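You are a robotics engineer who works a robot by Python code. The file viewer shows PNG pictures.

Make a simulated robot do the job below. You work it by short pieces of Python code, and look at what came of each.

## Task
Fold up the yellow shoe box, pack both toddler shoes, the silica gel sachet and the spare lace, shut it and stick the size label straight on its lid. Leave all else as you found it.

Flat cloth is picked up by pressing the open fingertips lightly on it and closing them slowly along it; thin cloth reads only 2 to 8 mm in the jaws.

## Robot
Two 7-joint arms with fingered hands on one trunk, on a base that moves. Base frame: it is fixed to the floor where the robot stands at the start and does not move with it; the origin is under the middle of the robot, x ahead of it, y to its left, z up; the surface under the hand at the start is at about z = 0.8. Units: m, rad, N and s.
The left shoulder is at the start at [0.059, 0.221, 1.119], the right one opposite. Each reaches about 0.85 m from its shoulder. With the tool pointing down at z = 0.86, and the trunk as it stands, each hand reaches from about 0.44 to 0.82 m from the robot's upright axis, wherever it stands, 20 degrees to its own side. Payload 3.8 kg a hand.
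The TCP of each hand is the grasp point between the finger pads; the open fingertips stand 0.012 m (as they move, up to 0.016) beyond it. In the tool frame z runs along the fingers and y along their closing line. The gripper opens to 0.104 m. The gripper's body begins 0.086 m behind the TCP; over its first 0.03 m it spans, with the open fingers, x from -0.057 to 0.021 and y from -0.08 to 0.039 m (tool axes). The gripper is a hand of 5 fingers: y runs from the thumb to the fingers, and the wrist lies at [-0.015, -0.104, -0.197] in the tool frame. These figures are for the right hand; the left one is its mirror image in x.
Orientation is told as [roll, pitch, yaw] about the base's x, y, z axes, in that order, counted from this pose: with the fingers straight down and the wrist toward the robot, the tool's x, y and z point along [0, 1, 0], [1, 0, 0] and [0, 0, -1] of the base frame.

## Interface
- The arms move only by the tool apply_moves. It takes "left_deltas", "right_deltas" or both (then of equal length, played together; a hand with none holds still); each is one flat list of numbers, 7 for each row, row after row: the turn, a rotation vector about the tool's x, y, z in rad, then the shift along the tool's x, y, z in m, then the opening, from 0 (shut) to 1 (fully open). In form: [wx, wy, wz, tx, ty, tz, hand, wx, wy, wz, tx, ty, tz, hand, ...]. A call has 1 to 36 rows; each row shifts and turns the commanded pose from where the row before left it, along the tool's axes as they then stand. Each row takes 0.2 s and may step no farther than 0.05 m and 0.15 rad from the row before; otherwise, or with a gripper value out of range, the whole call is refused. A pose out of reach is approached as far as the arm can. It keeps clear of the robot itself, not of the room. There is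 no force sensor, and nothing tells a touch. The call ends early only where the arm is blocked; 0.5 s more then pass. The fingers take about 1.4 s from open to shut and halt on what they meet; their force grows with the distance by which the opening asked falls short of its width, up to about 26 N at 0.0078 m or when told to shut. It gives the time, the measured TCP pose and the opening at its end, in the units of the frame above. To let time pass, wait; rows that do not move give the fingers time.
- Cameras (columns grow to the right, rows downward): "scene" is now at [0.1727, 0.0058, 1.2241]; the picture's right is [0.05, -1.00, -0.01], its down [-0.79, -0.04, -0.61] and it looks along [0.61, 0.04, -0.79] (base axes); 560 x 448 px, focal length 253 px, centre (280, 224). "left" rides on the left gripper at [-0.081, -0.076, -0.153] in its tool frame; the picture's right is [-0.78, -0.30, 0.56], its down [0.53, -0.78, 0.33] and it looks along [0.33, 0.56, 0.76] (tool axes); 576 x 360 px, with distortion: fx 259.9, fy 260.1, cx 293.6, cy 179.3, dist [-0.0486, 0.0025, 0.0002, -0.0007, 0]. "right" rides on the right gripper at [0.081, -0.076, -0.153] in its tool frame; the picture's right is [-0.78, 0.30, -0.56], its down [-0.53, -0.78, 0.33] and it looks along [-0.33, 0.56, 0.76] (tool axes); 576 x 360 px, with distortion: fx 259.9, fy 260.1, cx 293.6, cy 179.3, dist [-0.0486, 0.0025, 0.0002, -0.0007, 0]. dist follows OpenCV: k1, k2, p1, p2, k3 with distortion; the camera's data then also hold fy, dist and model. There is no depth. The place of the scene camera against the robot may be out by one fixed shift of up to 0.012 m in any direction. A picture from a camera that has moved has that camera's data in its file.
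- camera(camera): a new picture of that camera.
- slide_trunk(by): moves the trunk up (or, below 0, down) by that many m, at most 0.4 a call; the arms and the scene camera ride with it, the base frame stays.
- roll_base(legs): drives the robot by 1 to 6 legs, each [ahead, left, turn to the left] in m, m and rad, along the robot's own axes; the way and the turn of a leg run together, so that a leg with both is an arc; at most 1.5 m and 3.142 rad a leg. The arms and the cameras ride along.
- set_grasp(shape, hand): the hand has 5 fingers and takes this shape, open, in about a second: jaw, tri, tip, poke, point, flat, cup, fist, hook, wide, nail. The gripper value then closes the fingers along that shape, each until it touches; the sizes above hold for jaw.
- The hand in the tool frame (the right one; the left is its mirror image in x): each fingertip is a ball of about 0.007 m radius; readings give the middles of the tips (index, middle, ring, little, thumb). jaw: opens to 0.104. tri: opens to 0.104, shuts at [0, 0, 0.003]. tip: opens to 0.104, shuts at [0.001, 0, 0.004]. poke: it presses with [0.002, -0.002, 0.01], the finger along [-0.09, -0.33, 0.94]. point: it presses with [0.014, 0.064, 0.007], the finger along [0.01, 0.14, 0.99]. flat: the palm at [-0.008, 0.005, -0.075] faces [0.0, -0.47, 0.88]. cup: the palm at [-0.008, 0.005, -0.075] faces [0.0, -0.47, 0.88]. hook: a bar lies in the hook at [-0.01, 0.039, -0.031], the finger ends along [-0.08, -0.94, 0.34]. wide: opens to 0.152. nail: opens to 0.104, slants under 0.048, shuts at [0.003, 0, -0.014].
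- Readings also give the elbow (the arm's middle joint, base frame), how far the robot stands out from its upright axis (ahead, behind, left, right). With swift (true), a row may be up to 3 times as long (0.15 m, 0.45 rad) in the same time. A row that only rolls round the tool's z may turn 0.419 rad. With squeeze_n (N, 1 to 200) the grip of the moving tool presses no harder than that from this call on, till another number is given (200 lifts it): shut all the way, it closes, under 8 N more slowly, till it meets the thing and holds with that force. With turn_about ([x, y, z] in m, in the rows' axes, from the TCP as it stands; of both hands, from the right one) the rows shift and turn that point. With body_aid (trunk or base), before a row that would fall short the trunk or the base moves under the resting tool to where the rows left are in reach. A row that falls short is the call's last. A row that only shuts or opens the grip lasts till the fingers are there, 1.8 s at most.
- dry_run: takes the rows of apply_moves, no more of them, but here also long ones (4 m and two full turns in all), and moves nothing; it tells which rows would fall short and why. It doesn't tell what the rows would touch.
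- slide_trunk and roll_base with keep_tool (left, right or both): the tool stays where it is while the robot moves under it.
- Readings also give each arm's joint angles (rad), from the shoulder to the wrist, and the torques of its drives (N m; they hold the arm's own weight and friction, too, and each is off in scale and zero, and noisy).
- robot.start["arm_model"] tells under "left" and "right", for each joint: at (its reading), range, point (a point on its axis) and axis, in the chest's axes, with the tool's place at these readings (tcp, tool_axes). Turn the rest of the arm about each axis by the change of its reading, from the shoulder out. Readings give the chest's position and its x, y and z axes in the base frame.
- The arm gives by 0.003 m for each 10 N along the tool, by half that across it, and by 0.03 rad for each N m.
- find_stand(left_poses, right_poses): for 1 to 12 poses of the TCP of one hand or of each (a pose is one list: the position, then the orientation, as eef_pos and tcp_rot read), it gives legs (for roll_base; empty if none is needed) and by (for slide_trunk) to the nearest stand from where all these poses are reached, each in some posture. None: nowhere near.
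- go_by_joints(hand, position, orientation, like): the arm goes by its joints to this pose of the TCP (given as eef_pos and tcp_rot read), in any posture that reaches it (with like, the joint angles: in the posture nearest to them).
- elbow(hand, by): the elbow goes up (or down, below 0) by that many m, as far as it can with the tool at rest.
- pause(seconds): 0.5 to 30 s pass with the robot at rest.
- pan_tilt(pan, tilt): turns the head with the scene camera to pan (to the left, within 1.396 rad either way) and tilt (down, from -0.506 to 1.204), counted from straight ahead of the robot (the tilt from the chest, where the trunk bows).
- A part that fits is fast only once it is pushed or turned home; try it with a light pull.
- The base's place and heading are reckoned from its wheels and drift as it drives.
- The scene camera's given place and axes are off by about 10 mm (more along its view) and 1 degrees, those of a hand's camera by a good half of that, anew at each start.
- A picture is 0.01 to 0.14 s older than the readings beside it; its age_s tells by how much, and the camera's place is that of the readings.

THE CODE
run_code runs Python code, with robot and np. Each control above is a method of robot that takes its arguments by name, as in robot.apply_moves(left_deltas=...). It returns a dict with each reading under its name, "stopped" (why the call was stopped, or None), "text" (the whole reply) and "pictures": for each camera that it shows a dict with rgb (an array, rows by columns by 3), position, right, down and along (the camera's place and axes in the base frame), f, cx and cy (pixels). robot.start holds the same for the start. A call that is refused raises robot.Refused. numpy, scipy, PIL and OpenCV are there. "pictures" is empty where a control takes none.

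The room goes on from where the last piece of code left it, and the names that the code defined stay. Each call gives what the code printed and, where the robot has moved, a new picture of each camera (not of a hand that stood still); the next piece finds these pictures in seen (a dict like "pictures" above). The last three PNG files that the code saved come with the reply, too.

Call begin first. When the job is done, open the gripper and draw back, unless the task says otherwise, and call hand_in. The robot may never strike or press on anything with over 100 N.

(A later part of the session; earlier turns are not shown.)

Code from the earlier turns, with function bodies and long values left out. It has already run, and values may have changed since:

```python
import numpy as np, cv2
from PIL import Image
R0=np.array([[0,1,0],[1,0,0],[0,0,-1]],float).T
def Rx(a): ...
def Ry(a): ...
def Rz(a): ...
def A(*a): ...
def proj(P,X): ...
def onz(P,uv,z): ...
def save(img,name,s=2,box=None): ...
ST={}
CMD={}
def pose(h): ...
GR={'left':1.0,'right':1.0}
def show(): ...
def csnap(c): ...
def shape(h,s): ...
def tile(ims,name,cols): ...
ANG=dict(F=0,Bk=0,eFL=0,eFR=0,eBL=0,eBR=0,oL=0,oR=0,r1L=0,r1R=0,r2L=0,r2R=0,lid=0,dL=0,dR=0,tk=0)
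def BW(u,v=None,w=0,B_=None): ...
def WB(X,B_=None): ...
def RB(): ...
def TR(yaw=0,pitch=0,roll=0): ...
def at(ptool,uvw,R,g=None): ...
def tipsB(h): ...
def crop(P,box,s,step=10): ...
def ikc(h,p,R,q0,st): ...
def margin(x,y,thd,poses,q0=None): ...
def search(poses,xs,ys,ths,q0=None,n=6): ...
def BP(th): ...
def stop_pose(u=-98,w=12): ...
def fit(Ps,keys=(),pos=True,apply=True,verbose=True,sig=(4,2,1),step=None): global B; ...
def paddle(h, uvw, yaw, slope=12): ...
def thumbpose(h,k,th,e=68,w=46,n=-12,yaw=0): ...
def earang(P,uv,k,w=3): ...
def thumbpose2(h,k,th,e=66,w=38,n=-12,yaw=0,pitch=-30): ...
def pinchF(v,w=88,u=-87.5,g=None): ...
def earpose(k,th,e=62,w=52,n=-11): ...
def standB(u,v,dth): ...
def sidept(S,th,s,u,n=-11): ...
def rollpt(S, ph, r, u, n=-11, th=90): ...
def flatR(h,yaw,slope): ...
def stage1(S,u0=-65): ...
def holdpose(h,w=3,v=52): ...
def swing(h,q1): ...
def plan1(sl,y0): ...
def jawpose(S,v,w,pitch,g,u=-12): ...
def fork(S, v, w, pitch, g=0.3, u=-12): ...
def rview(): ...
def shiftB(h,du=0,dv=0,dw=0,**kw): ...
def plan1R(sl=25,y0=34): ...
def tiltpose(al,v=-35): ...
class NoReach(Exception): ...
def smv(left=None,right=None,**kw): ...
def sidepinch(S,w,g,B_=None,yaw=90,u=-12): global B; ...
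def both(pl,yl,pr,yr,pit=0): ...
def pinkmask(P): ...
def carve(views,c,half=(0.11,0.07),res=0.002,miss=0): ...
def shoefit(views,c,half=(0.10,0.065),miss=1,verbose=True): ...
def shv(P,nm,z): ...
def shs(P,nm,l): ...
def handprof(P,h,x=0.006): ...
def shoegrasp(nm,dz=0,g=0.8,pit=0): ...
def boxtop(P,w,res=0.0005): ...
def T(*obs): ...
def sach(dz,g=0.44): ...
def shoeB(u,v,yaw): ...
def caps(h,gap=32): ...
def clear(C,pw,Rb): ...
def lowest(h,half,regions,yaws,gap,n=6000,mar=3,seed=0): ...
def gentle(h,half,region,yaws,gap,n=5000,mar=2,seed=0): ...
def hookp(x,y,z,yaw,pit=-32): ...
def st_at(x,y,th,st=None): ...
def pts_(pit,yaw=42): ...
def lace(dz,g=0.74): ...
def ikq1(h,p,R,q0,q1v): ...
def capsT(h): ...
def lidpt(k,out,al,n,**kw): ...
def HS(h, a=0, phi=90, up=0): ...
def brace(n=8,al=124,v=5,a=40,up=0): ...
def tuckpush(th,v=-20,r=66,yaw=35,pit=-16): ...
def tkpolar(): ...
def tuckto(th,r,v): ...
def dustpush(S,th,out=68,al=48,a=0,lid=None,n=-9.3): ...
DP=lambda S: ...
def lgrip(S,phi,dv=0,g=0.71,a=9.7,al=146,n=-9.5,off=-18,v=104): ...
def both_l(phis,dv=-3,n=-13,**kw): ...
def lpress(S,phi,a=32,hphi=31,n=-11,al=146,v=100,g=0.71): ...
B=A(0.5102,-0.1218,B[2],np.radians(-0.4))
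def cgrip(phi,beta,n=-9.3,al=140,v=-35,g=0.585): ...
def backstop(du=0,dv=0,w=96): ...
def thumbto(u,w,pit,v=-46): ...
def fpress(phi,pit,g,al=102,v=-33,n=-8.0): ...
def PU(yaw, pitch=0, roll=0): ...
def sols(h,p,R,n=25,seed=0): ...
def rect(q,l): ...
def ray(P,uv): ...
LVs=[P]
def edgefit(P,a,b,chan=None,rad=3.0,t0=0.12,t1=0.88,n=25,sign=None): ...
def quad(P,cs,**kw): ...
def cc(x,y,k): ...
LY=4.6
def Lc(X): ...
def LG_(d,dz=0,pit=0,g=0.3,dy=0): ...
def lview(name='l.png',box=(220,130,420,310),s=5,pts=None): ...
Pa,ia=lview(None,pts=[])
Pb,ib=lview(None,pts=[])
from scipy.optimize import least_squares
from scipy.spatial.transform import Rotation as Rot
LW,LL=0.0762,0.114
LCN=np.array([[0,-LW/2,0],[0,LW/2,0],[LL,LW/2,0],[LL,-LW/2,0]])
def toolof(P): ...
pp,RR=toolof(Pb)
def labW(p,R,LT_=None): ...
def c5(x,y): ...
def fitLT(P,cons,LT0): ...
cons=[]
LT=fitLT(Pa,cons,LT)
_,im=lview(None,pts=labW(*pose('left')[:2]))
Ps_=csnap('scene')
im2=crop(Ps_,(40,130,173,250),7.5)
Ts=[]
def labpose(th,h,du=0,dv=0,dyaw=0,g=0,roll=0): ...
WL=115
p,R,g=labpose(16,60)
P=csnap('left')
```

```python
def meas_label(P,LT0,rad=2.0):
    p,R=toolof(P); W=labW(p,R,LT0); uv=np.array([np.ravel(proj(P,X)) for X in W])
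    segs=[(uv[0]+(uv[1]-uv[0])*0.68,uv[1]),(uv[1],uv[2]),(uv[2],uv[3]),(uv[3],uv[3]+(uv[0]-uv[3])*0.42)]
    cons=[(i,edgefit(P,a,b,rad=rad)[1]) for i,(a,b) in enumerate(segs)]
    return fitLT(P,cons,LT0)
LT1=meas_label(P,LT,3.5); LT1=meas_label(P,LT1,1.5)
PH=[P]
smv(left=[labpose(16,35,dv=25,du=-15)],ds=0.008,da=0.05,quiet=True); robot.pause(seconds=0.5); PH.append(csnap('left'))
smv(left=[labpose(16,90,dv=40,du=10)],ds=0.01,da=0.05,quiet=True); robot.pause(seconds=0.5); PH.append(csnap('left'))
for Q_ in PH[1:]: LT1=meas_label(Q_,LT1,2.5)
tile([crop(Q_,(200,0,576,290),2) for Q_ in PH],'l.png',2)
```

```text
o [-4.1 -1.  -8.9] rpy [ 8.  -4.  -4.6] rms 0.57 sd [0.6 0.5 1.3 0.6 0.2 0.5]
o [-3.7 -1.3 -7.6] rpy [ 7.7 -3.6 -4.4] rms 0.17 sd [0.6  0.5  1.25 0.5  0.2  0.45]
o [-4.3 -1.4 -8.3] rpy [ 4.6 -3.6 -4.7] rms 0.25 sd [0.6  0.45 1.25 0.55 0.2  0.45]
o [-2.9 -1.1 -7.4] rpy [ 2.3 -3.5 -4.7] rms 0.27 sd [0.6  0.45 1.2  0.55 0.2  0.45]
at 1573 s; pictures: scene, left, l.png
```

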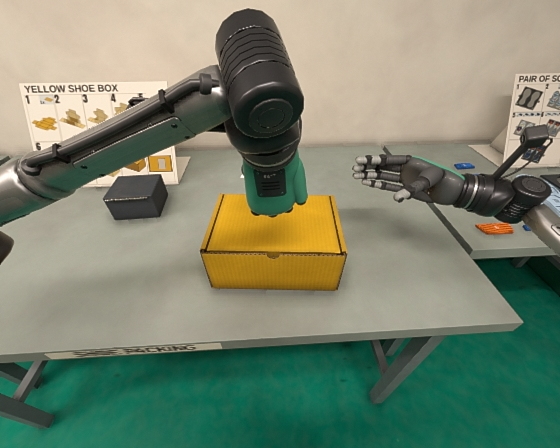

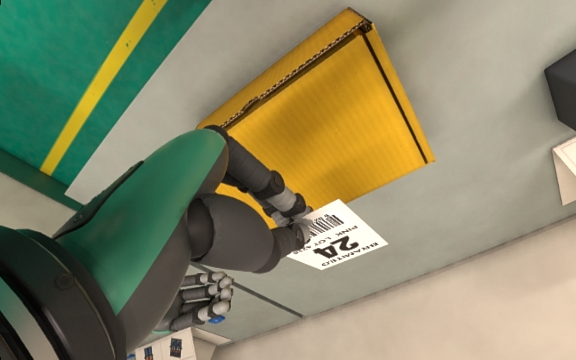

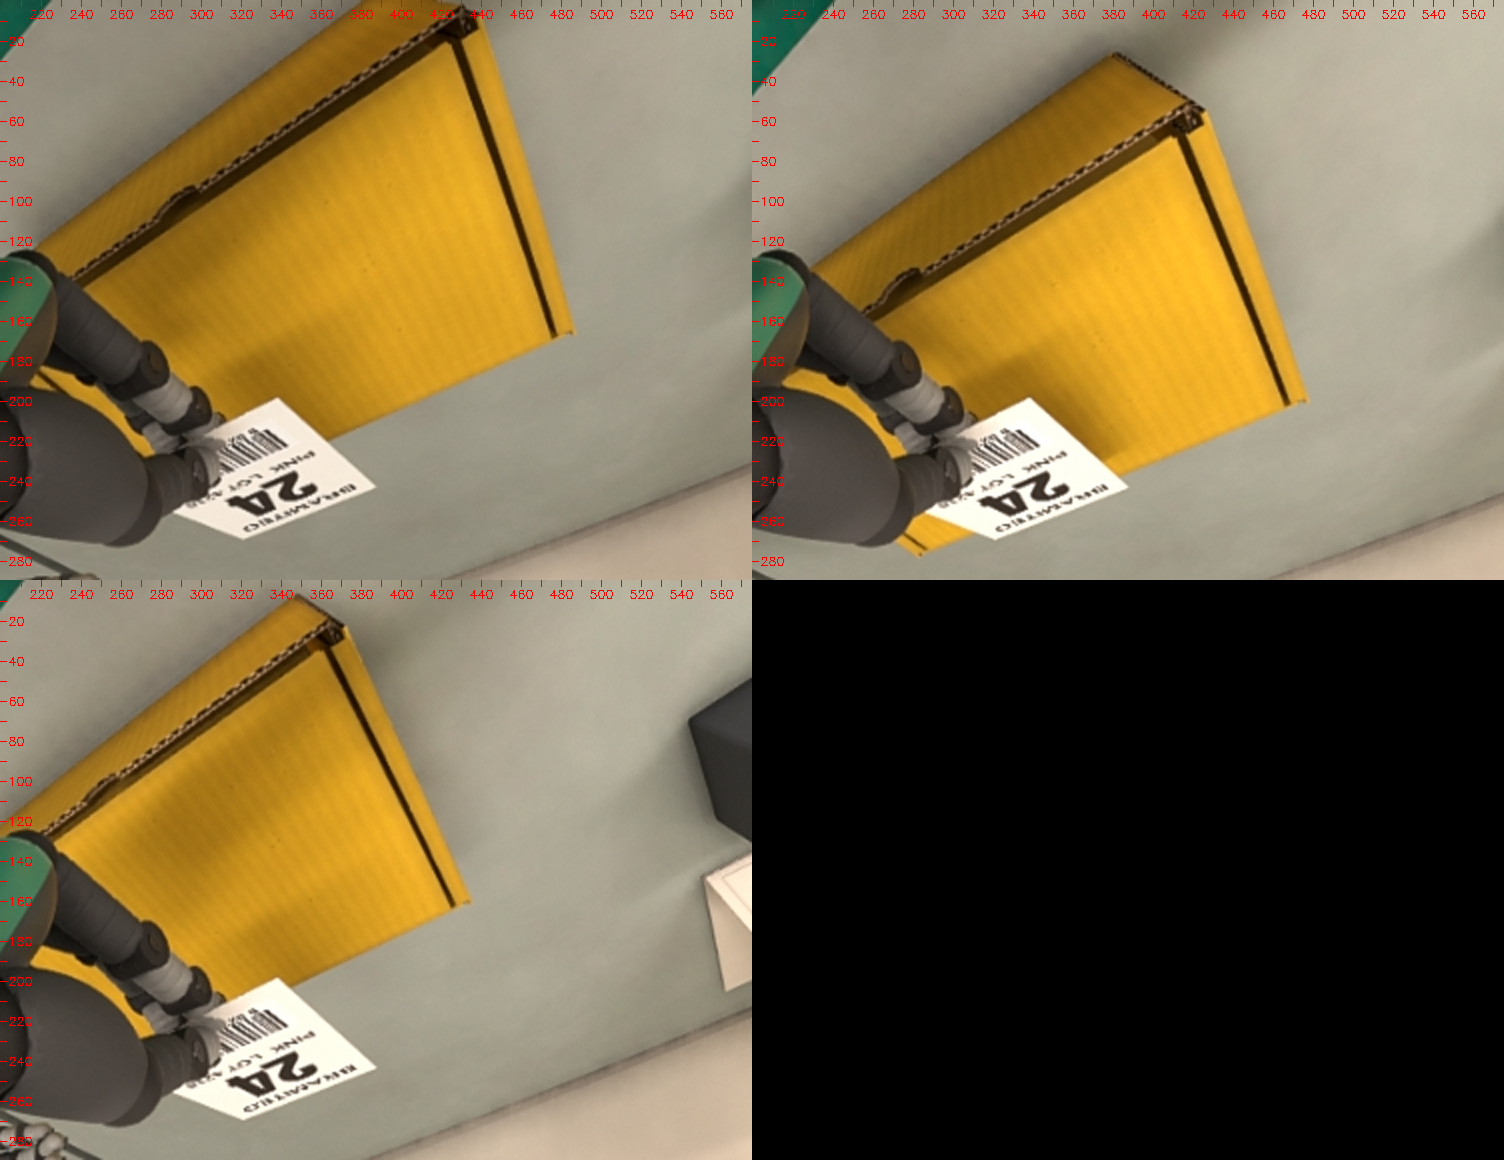

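```python
def c2(x,y,k): return (200+(x-752*(k%2))/2-0.25,(y-580*(k//2))/2-0.25)
Rch=lambda im: im[...,0]; YB=lambda im: im[...,0]-im[...,2]
E={0:dict(front=[(90,283),(450,41)],left=[(451,42),(551,337)],back=[(335,438),(549,338)]),
   1:dict(front=[(880,321),(1175,139)],left=[(1177,140),(1284,405)],back=[(1122,475),(1283,407)]),
   2:dict(front=[(62,836),(322,649)],left=[(325,651),(450,906)],back=[(295,986),(449,908)])}
LE=[]
for k in range(3):
    for nm,(a,b) in E[k].items():
        N,pts=edgefit(PH[k],c2(*a,k),c2(*b,k),chan=YB if nm=='back' else Rch,rad=1.3,t0=0.05,t1=0.95)
        LE.append((k,nm,pts))
def lidres(x):
    # x: back-left corner xyz (mm), yaw, tilt(front down +), depth
    R=Rz(x[3])@Ry(-x[4]); o=x[:3]/1000
    C={'back':(o,o+R@A(0,-0.2,0)),'left':(o,o+R@A(-0.17,0,0)),'front':(o+R@A(-x[5]/1000,0,0),o+R@A(-x[5]/1000,-0.2,0))}
    r=[]
    for k,nm,pts in LE:
        Q_=PH[k]; N=np.cross(C[nm][0]-Q_['position'],C[nm][1]-Q_['position']); N/=np.linalg.norm(N)
        r+=list(ray(Q_,pts)@N*260/np.sqrt(len(pts)))
    r+=[(x[2]-921.5)/3,x[4]/3,(x[5]-171)/4]
    return np.array(r)
s=least_squares(lidres,np.r_[BW(85,118,116)*1000,-2.9,0,171]); print(s.x.round(2),np.sqrt(np.mean(s.fun**2)),WB(s.x[:3]/1000))
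for k,nm,pts in LE:
    X=np.array([WB(onz(PH[k],p_,0.9208)) for p_ in pts]); d=X[-1]-X[0]
    if nm=='left': c=np.polyfit(X[:,0],X[:,1],1); print(k,nm,round(c[1],1),round(np.degrees(np.arctan(c[0])),2))
    else: c=np.polyfit(X[:,1],X[:,0],1); print(k,nm,round(c[1],1),round(-np.degrees(np.arctan(c[0])),2))
shape('right','poke'); print(np.round(np.array(ST['right_fingertips'])*1000,1).tolist(), GR)
PK=A(0.002,-0.002,0.01)
def poke(u,v,w,yaw=60,pit=-10): return at(PK,(u,v,w),TR(yaw,pit),GR['right'])
for a_ in [(48,-20,116),(48,-90,200),(-50,10,116),(50,10,116)]:
    p,R,g=poke(*a_); print(a_,[np.round(x,2) for x in ikc('right',p,R,np.array(ST['right_joint angles']),ST)])
print(poke(48,-20,116)[1].round(2))
```

```text
[ 5.9622e+02 -9.2500e+00  9.2066e+02 -3.0400e+00 -4.8000e-01  1.6982e+02] 0.10374761520025073 [ 84.07438735 122.37492216 115.85764213]
0 front -85.0 -0.26
0 left 122.3 -0.16
0 back 85.6 0.85
1 front -85.9 -0.54
1 left 122.8 -0.27
1 back 83.4 0.2
2 front -86.7 -0.41
2 left 123.1 -0.39
2 back 83.3 0.24
[[1.8, 6.4, 3.8], [-9.4, -2.8, -41.6], [-25.5, -7.5, -50.4], [-38.1, -7.8, -56.7], [10.5, 2.3, -38.8]] {'left': 0.0, 'right': 1.0}
(48, -20, 116) [array([ 1.3 ,  0.54, -0.97,  1.49,  1.34, -1.08, -0.26]), np.float64(0.0), np.float64(0.83)]
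(48, -90, 200) [array([ 1.4 ,  0.66, -0.85,  1.5 ,  1.49, -1.25, -0.32]), np.float64(0.0), np.float64(0.76)]
(-50, 10, 116) [array([ 1.16,  0.62, -0.93,  1.9 ,  1.14, -1.14,  0.06]), np.float64(0.0), np.float64(0.61)]
(50, 10, 116) [array([ 1.33,  0.47, -1.  ,  1.44,  1.31, -1.06, -0.22]), np.float64(0.0), np.float64(0.8)]
[[-0.84  0.53  0.09]
 [ 0.54  0.83  0.15]
 [ 0.    0.17 -0.98]]
at 1577 s; pictures: scene, right
```

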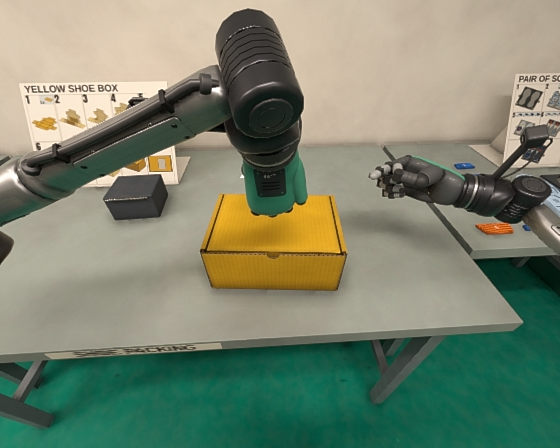

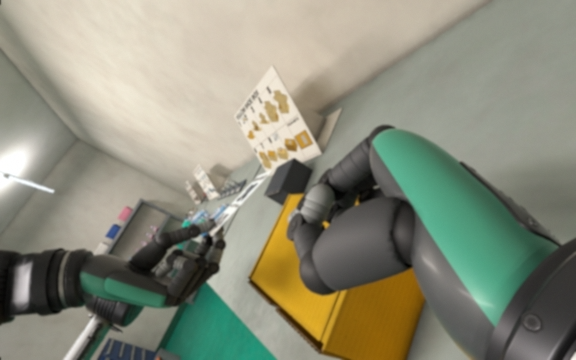

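```python
Image.fromarray(crop(PH[1],(255,245,315,290),14)).save('c.png')
print(WB(onz(PH[1],c2(920,553,1),0.9207)), WB(onz(PH[1],c2(1284,405,1),0.9207)), WB(onz(PH[1],c2(1306,402,1),0.9207)), WB(onz(PH[1],c2(919,556,1),0.9207)))
PK=A(0.0018,0.0064,0.0038)
def poke(u,v,w,yaw=60,pit=-10): return at(PK,(u,v,w+7),TR(yaw,pit),GR['right'])
pr,Rr=CMD['right'][0],CMD['right'][1]
smv(right=[(A(0.50,-0.31,1.03),slerp(Rr,poke(48,-120,200)[1],0.5) if 'slerp' in globals() else Rr,1),poke(48,-130,200)],ds=0.02,da=0.1,quiet=True)
robot.pause(seconds=0.5); show()
PR=csnap('right'); save(PR['rgb'],'r.png',2)
```

```text
[  81.74722724 -118.5981316   115.9       ] [ 80.88548905 122.34213312 115.9       ] [ 85.84004074 132.54456105 115.9       ] [  84.55083578 -121.65540387  115.9       ]
left [ 0.4716 -0.1095  1.0368] [  11.3   68.5 -169.5] gap 0.0001 tri q [ 1.6   0.41 -1.17  1.95  1.   -1.8  -1.78] elb [0.28 0.19 1.09]
right [ 0.5437 -0.2668  1.0163] [  0.1 -10.3  57.1] gap 0.0 poke q [ 1.35  0.76 -0.79  1.53  1.56 -1.28 -0.39] elb [ 0.22 -0.53  1.05]
t 1581.1 stopped None base [-0.0578, -0.1225, -0.004] trunk [-0.198, 0.258]
at 1582 s; pictures: scene, right, c.png, r.png
```

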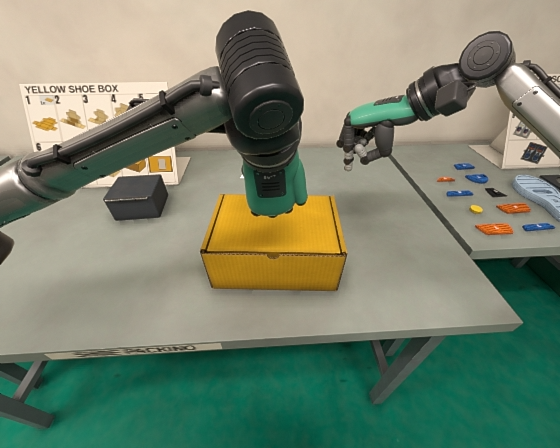

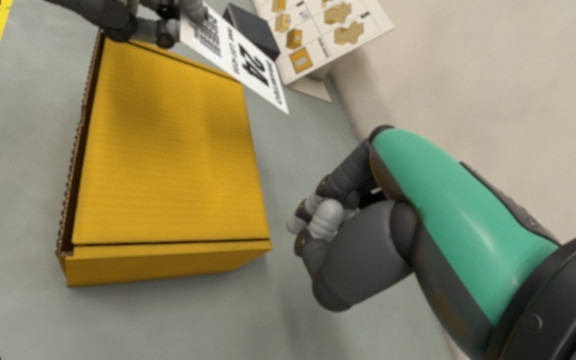

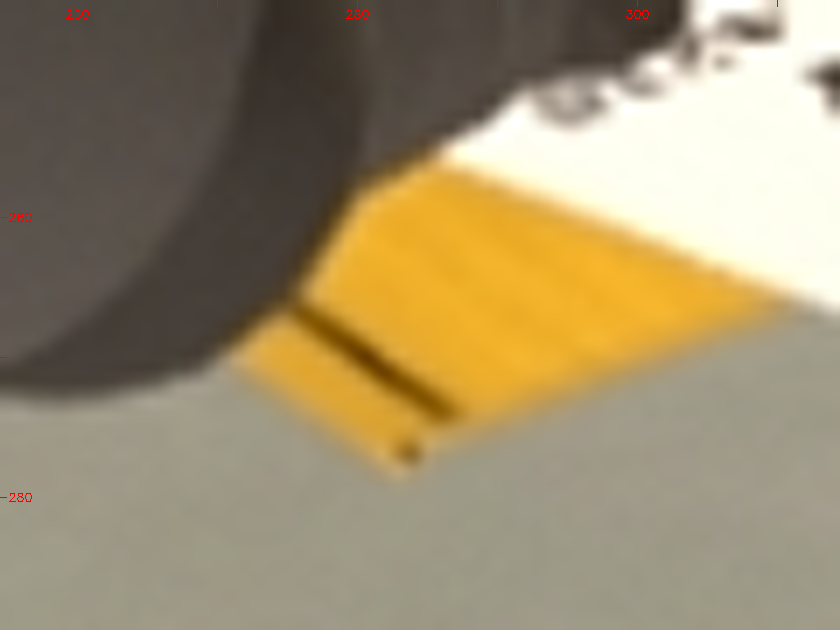

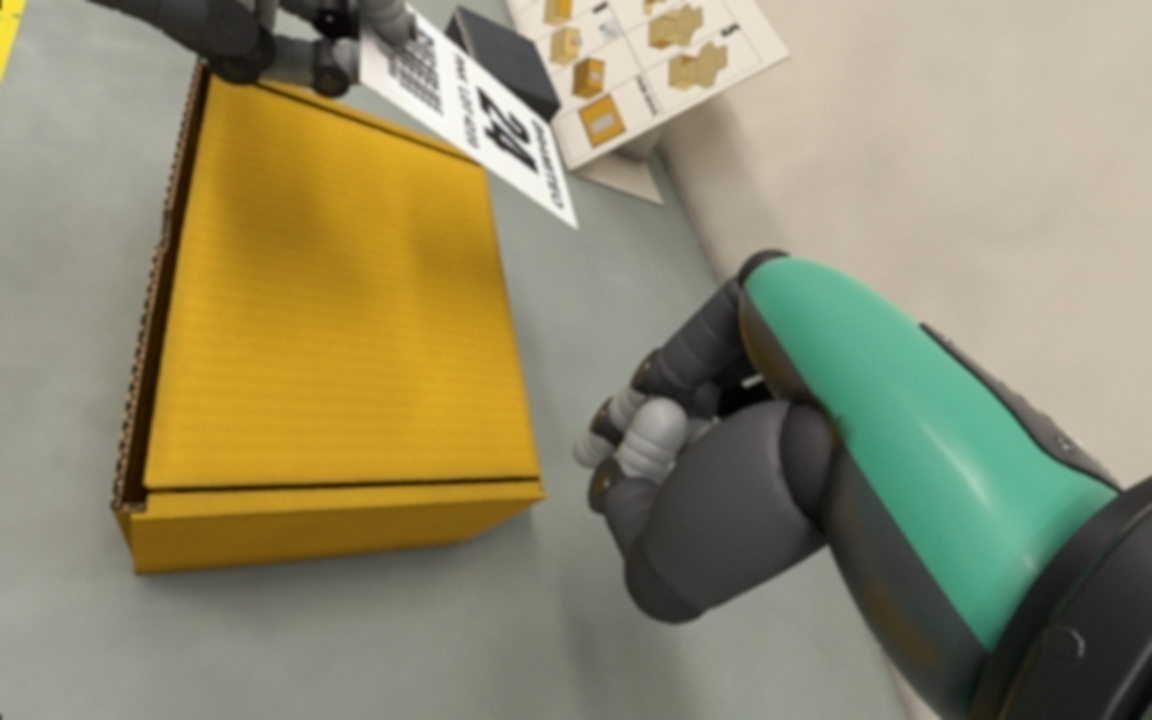

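```python
X=BW(0,4,0); B[0],B[1]=X[0],X[1]; B[3]=np.radians(-3.0); ANG.update(lid=89,tk=90); WL=116
LT=[A(-0.0037,-0.0012,-0.008),PU(0).T@Rot.from_euler('xyz',[4.8,-3.6,-4.6],degrees=True).as_matrix()]
smv(left=[labpose(16,50,dv=10),labpose(16,18)],ds=0.008,da=0.04,quiet=True)
smv(right=[poke(70,-90,180)],ds=0.015,quiet=True)
robot.pause(seconds=0.5)
PL=csnap('left'); PR=csnap('right')
LID=np.array([[-85.5,-118.3,116],[-85.5,118.3,116],[84,118.3,116],[84,-118.3,116]],float)
def drawq(P,Ws,box,s):
    im=crop(P,box,s)
    for W,c in Ws:
        for X in W:
            x,y=np.ravel(proj(P,X)); cv2.circle(im,(int((x-box[0]+0.5)*s),int((y-box[1]+0.5)*s)),3,c,-1)
    return im
W=labW(*pose('left')[:2]); LDW=np.array([BW(*x) for x in LID])
print(np.round([WB(x) for x in W],1))
Image.fromarray(drawq(PL,[(W,(255,0,0)),(LDW,(0,0,255))],(180,0,576,330),3)).save('l.png')
Image.fromarray(drawq(PR,[(W,(255,0,0)),(LDW,(0,0,255))],(0,0,396,330),3)).save('r.png')
```

```text
[[-54.4 -58.3 163.9]
 [-54.2  17.9 163.9]
 [ 55.2  17.7 132.1]
 [ 55.1 -58.5 132.1]]
at 1586 s; pictures: scene, right, left, l.png, r.png
```

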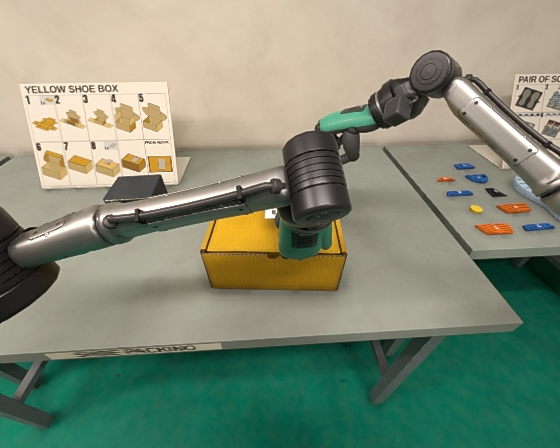

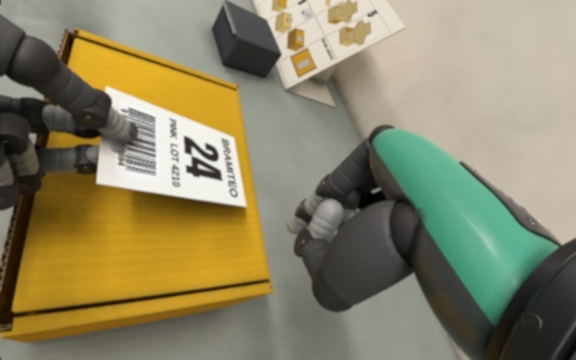

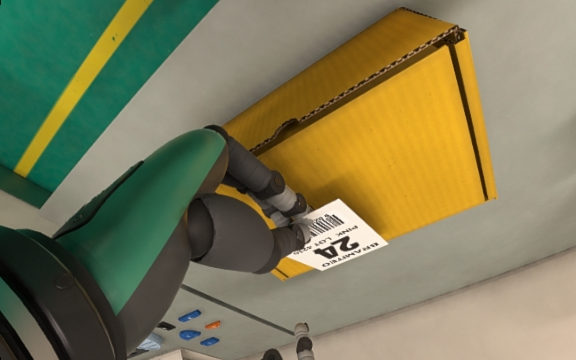

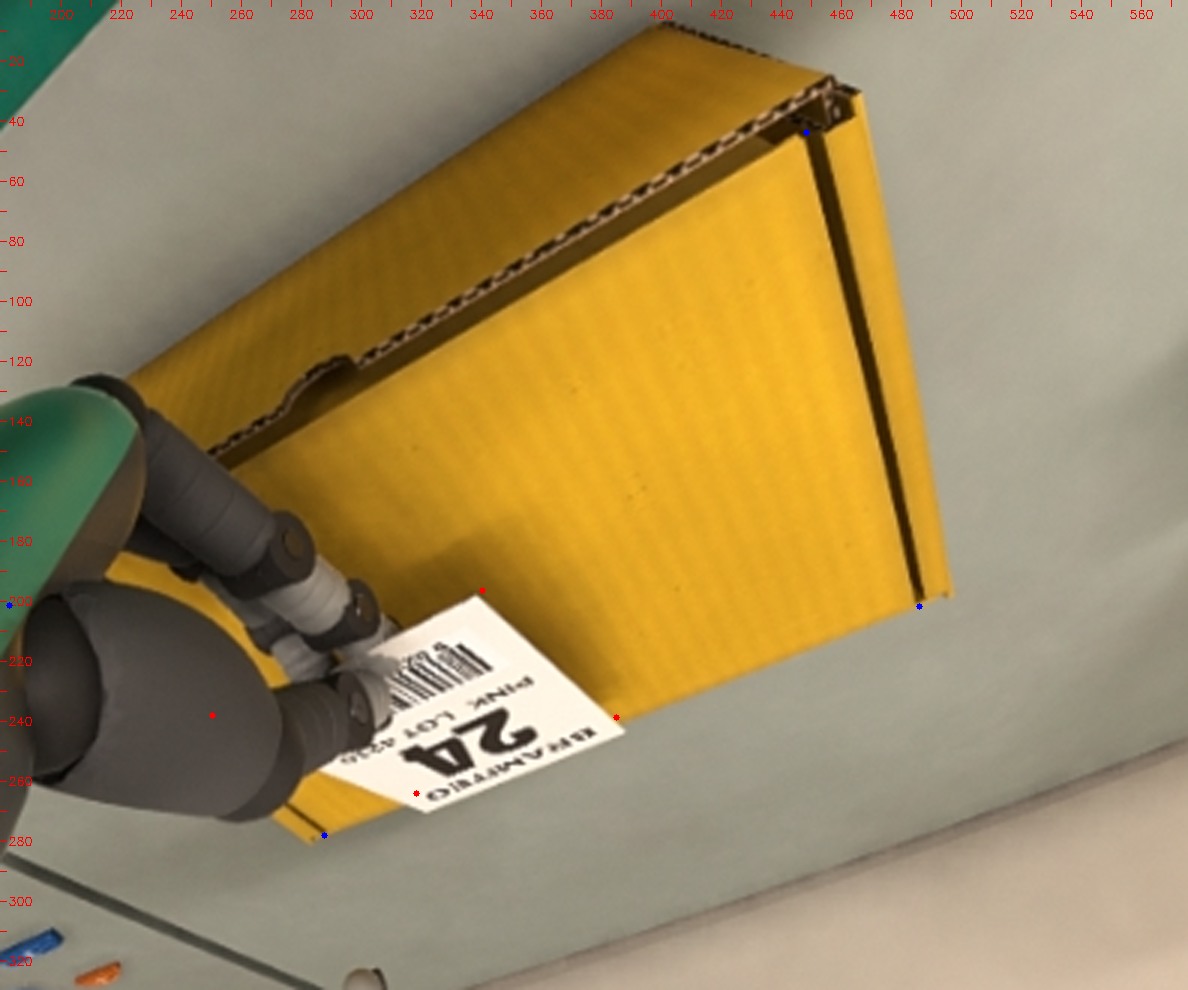

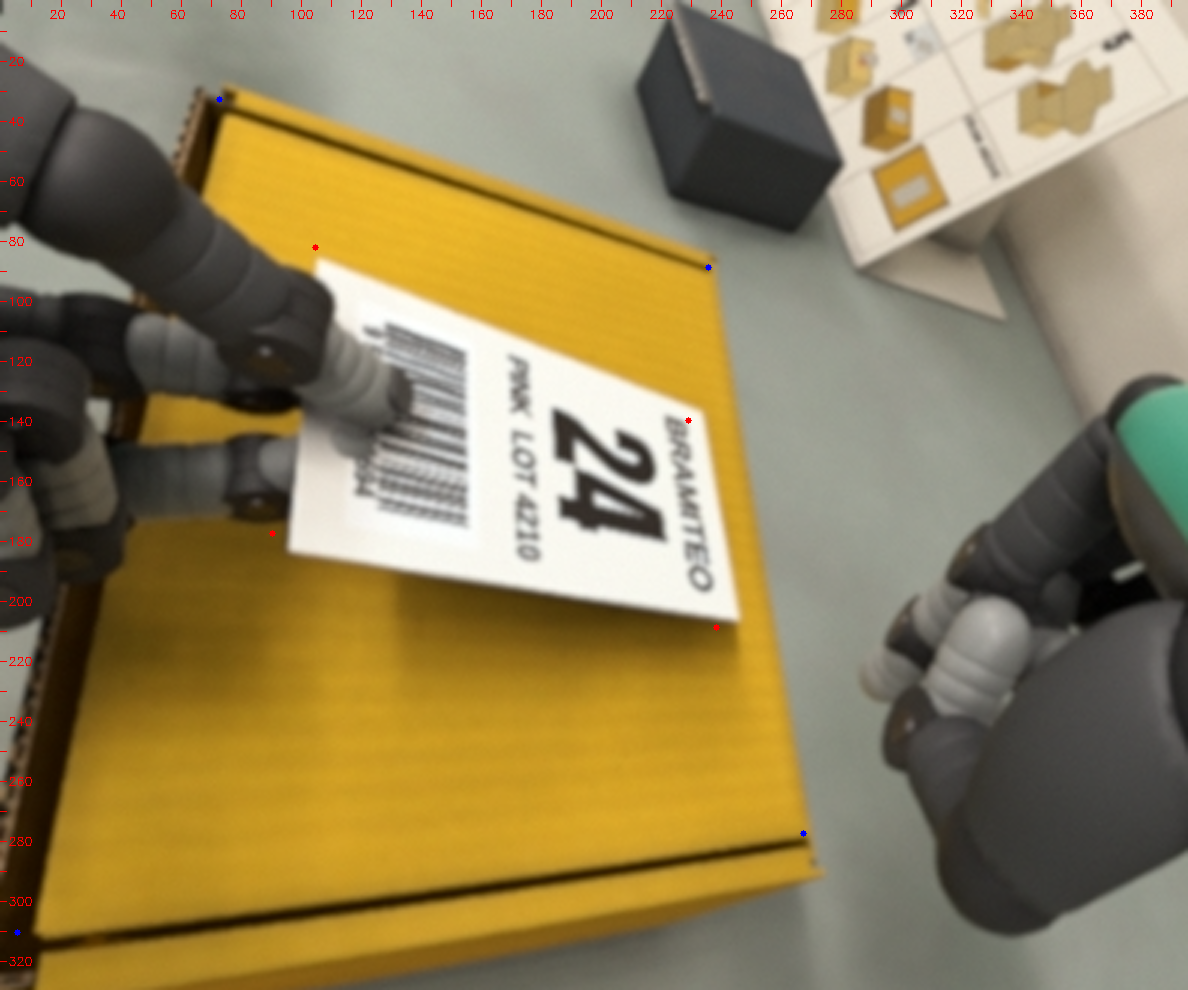

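```python
def c3(x,y,x0=0,y0=0): return (x0+x/3-0.5+1/6,y0+y/3-0.5+1/6)
def camadj(P,x):
    Q=dict(P); Rr=Rot.from_rotvec(np.radians(x[3:6])).as_matrix()
    Q['position']=P['position']+x[:3]/1000
    for k in ('right','down','along'): Q[k]=Rr@P[k]
    return Q
def labB(x):
    # x: far-edge centre u,v,w (mm), roll, pitch, yaw in the box frame
    Rl=RB()@Rz(x[5])@Ry(x[4])@Rx(x[3]); far=BW(*x[:3]); o=far-Rl@A(LL,0,0)
    return o+(Rl@LCN.T).T,o,Rl
def bundle(Ps,ptobs,edobs,x0,flat=False):
    n=len(Ps)
    def res(x):
        Qs=[camadj(Ps[k],x[6+6*k:12+6*k]) for k in range(n)]; W={'lab':labB(x)[0],'lid':LDW}; r=[]
        for k,ob,i,uv in ptobs: r+=list((np.ravel(proj(Qs[k],W[ob][i]))-uv)/0.7)
        for k,ob,i,pts in edobs:
            Q=Qs[k]; N=np.cross(W[ob][i]-Q['position'],W[ob][(i+1)%4]-Q['position']); N/=np.linalg.norm(N)
            r+=list(ray(Q,pts)@N*260/np.sqrt(len(pts)/2)/0.3)
        for k in range(n): r+=list(x[6+6*k:9+6*k]/3)+list(x[9+6*k:12+6*k]/0.6)
        if flat: r+=[(x[2]-116.5)/0.5,x[3]/0.3,x[4]/0.3]
        return np.array(r)
    s=least_squares(res,np.r_[x0,np.zeros(6*n)]); C=np.linalg.inv(s.jac.T@s.jac)
    print('label far u,v,w',s.x[:3].round(1),'rpy',s.x[3:6].round(1),'sd',np.sqrt(np.diag(C))[:6].round(1),'rms',np.sqrt(np.mean(s.fun**2)).round(2))
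    for k in range(n): print('  cam',k,s.x[6+6*k:12+6*k].round(1))
    return s.x
po=[(0,'lab',1,c3(477,595,180)),(0,'lab',2,c3(626,732,180)),(0,'lab',3,c3(427,812,180)),(0,'lid',1,c3(805,133,180)),(0,'lid',2,c3(918,600,180)),(0,'lid',3,c3(325,831,180)),
    (1,'lab',1,c3(318,258)),(1,'lab',2,c3(703,412)),(1,'lab',3,c3(739,622)),(1,'lab',0,c3(288,551)),(1,'lid',1,c3(225,110)),(1,'lid',2,c3(712,272)),(1,'lid',3,c3(808,839)),(1,'lid',0,c3(34,938))]
x=bundle([PL,PR],po,[],A(55,-20,132,0,16,0))
def autoedges(Ps,x,spec,rad=1.5):
    ed=[]; W={'lab':labB(x)[0],'lid':LDW}
    for k,ob,i,a,b in spec:
        Q=camadj(Ps[k],x[6+6*k:12+6*k]); X0,X1=W[ob][i],W[ob][(i+1)%4]
        ua,ub=np.ravel(proj(Q,X0+(X1-X0)*a)),np.ravel(proj(Q,X0+(X1-X0)*b))
        ch=None if ob=='lab' else (YB if i==2 else Rch)
        ed.append((k,ob,i,edgefit(Ps[k],ua,ub,chan=ch,rad=rad,t0=0,t1=1)[1]))
    return ed
spec=[(0,'lab',0,0.7,0.97),(0,'lab',1,0.03,0.95),(0,'lab',2,0.04,0.95),(0,'lab',3,0.04,0.55),(0,'lid',0,0.42,0.95),(0,'lid',1,0.03,0.95),(0,'lid',2,0.03,0.35),
      (1,'lab',0,0.03,0.3),(1,'lab',1,0.03,0.97),(1,'lab',2,0.04,0.96),(1,'lab',3,0.04,0.96),(1,'lid',0,0.03,0.3),(1,'lid',1,0.03,0.97),(1,'lid',2,0.03,0.97),(1,'lid',3,0.03,0.97)]
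x2=bundle([PL,PR],po,autoedges([PL,PR],x,spec),x[:6])
```

```text
label far u,v,w [ 56.6 -19.8 139.9] rpy [-0.  13.3  1.4] sd [0.4 0.5 0.7 0.5 0.4 0.2] rms 0.4
  cam 0 [-1.7 -0.8  1.3  0.1 -0.2 -0.1]
  cam 1 [-0.9  1.5  2.1 -0.   0.3  0. ]
label far u,v,w [ 56.6 -20.  139.8] rpy [ 0.2 13.9  1.6] sd [0.2 0.3 0.4 0.3 0.2 0.2] rms 0.28
  cam 0 [-0.5 -2.6  4.1  0.5  0.4  0.1]
  cam 1 [0.7 0.7 2.  0.2 0.7 0.1]
at 1586 s; pictures: none, as the robot has not moved
```

```python
def setLT(x):
    global LT
    _,o,Rl=labB(x); p,R=CMD['left'][0],CMD['left'][1]
    LT=[R.T@(o-p),R.T@Rl]; print('LT',np.round(LT[0]*1000,1),np.round(Rot.from_matrix(PU(0)@LT[1]).as_euler('xyz',degrees=True),1))
setLT(x2)
smv(left=[labpose(15,7,du=-0.5)],ds=0.004,da=0.02,quiet=True); robot.pause(seconds=0.5)
def remeasure(xg,spec=spec,show_=True,flat=False):
    Ps=[csnap('left'),csnap('right')]
    x=np.r_[xg,x2[6:]]
    for rad in (4,2.5,1.5): 
        import io,contextlib
        ed=autoedges(Ps,x,[s for s in spec if s[1]=='lab'],rad)+autoedges(Ps,x,[s for s in spec if s[1]=='lid'],min(rad,2.0))
        if rad>1.5:
            with contextlib.redirect_stdout(io.StringIO()): x=bundle(Ps,[],ed,x[:6],flat)
        else: x=bundle(Ps,[],ed,x[:6],flat)
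    if show_:
        Image.fromarray(drawq(camadj(Ps[0],x[6:12]),[(labB(x)[0],(255,0,0)),(LDW,(0,0,255))],(180,0,576,330),3)).save('l.png')
        Image.fromarray(drawq(camadj(Ps[1],x[12:18]),[(labB(x)[0],(255,0,0)),(LDW,(0,0,255))],(0,0,396,330),3)).save('r.png')
    return x
x3=remeasure(A(54.5,-20,123,0,15,0)); print(tipsB('left'))
```

```text
LT [-0.5 -2.7 -8.3] [ 4.4 -5.8 -3.2]
label far u,v,w [ 54.  -17.6 122.9] rpy [ 0.6 15.   0.4] sd [0.3 0.5 0.5 0.3 0.3 0.3] rms 0.26
  cam 0 [ 0.4 -3.7  4.2  0.7  0.6  0.3]
  cam 1 [ 1.4 -0.2  1.5  0.4  0.9  0.2]
[[ -46.7  -10.8  141. ]
 [ -46.6  -29.1  139.5]
 [-105.   -48.1  175.4]
 [-111.1  -59.6  178. ]
 [ -44.4  -19.1  151.3]]
at 1588 s; pictures: scene, left, l.png, r.png
```

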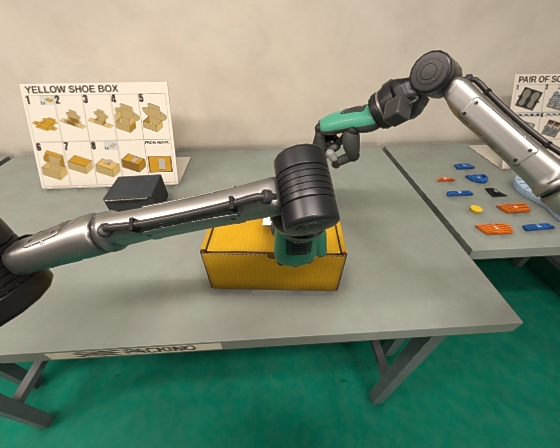

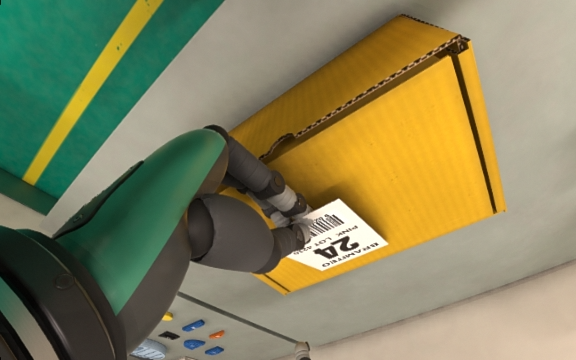

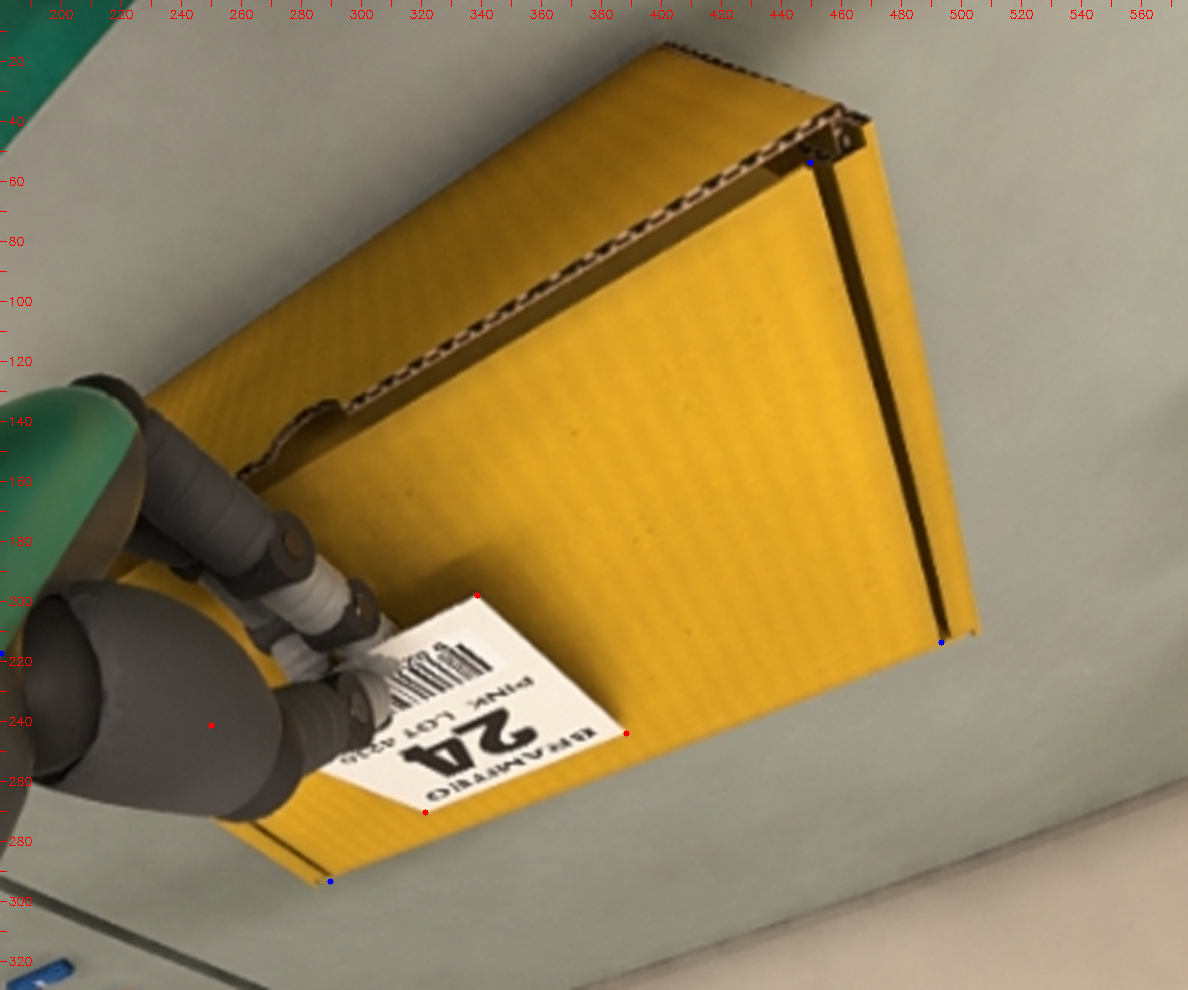

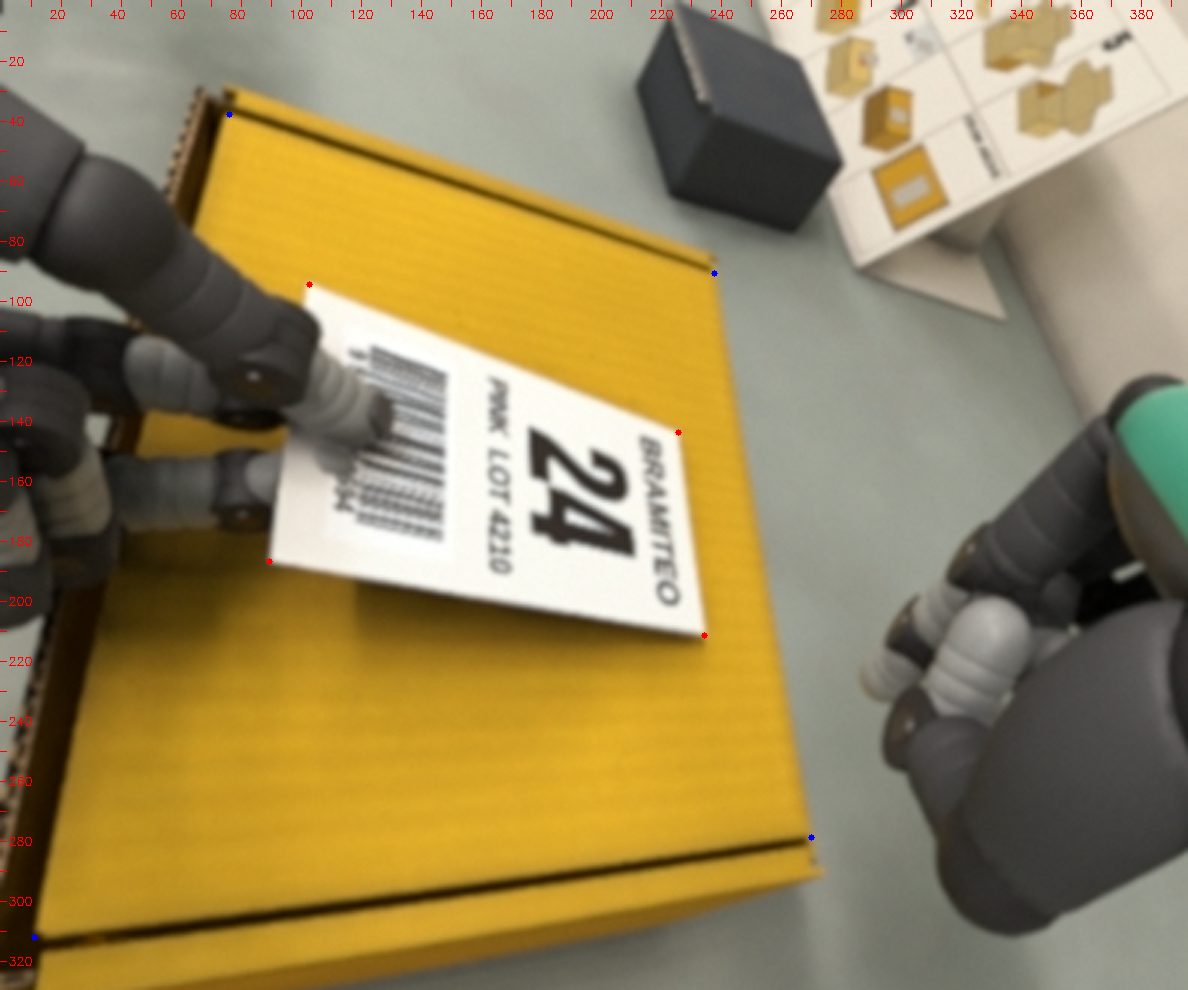

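```python
smv(left=[labpose(16.5,3,du=0.5,dv=-2,dyaw=-0.4,roll=-0.5),labpose(16.5,-0.5,du=0.5,dv=-2,dyaw=-0.4,roll=-0.5)],ds=0.002,da=0.02,quiet=True); robot.pause(seconds=0.5)
x4=remeasure(A(55,-20,116.5,0,16.3,0)); print(tipsB('left'))
```

```text
label far u,v,w [ 54.7 -19.8 116.6] rpy [-0.  15.7 -0.4] sd [0.3 0.5 0.5 0.3 0.3 0.3] rms 0.25
  cam 0 [ 1.  -3.3  4.4  0.6  0.4  0.2]
  cam 1 [ 1.4 -0.2  1.4  0.4  0.9  0.2]
[[ -45.4  -12.3  136. ]
 [ -45.6  -30.5  134.8]
 [-103.4  -48.4  172.2]
 [-109.6  -59.7  175.1]
 [ -43.   -20.4  146.3]]
at 1589 s; pictures: scene, left, l.png, r.png
```

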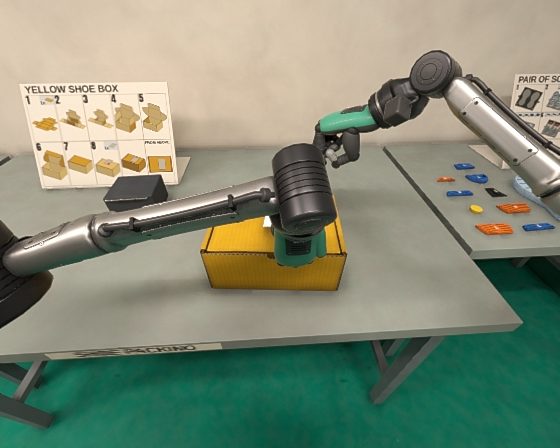

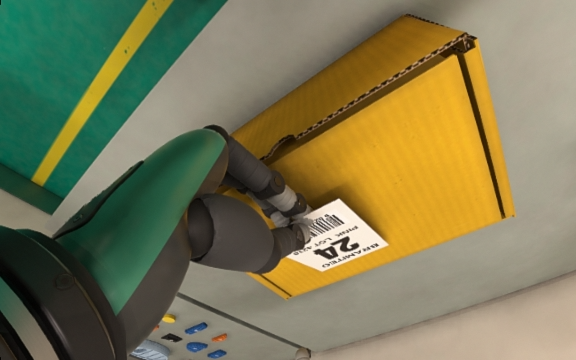

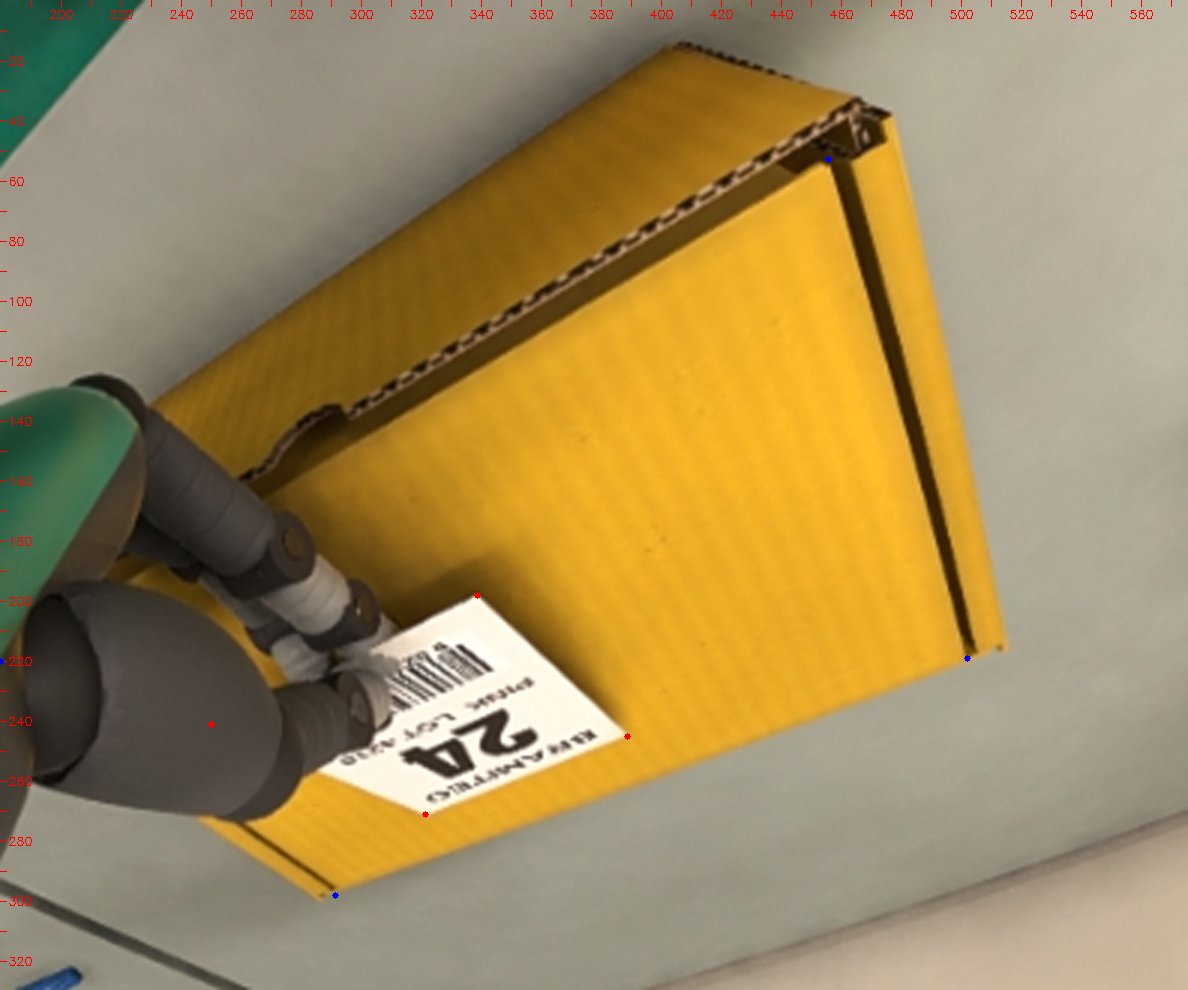

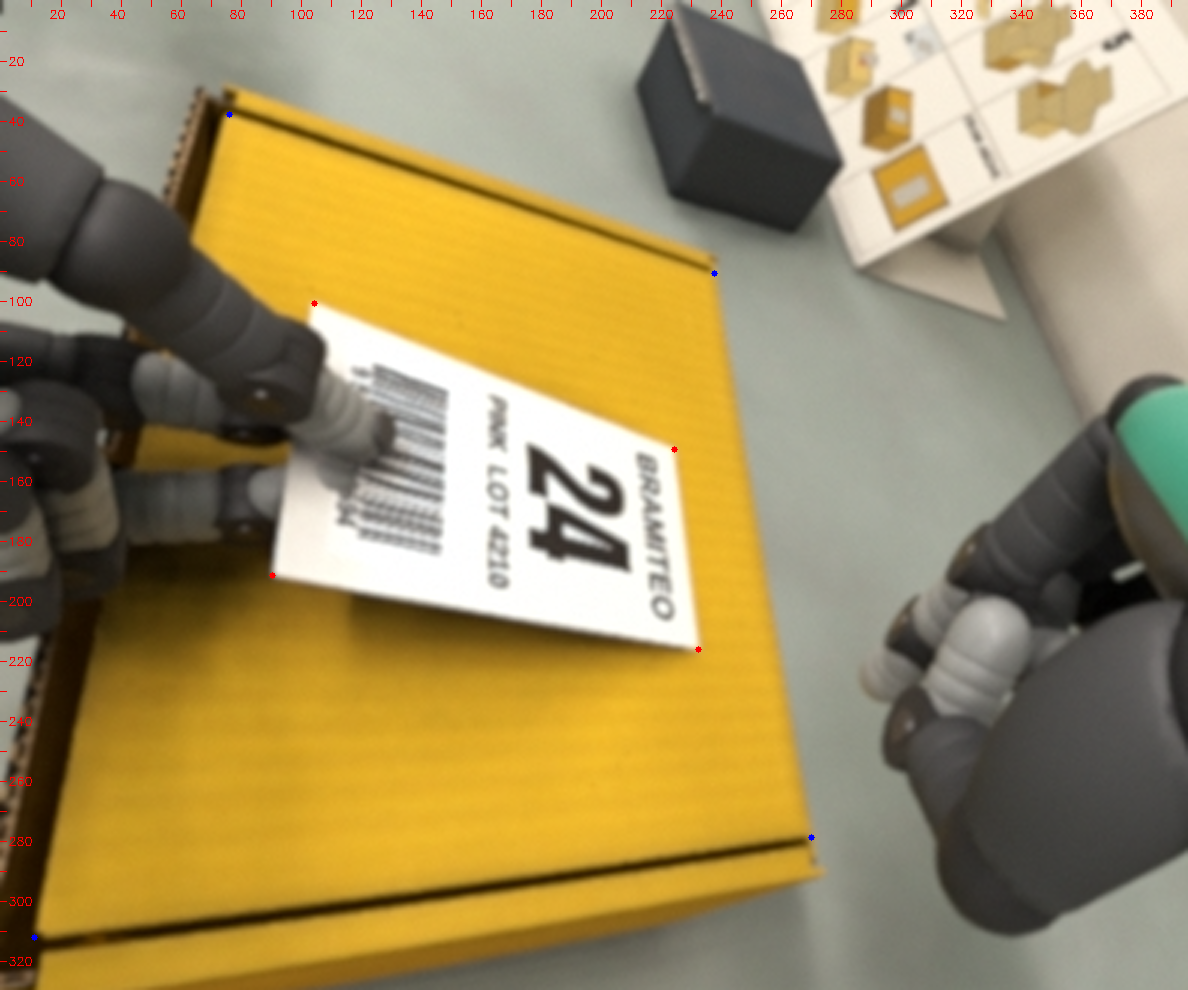

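```python
smv(right=[poke(52,-40,150),poke(48,-20,135)],ds=0.01,quiet=True)
smv(right=[poke(48,-20,126)],ds=0.003,quiet=True); robot.pause(seconds=0.5)
print(tipsB('right'))
PL=csnap('left'); PR=csnap('right')
Q=camadj(PL,x4[6:12]); 
Image.fromarray(drawq(Q,[([BW(*tipsB('right')[0])],(255,0,0)),([BW(48,-20,118.3)],(0,0,255))],(250,170,450,330),5)).save('l.png')
Image.fromarray(drawq(PR,[([BW(*tipsB('right')[0])],(255,0,0)),([BW(48,-20,118.3)],(0,0,255))],(100,100,400,340),4)).save('r.png')
```

```text
[[ 44.4 -24.6 133.3]
 [ 47.  -40.6 180.8]
 [ 59.2 -54.6 188.9]
 [ 67.9 -62.5 194.7]
 [ 35.  -33.  176. ]]
at 1593 s; pictures: scene, right, l.png, r.png
```

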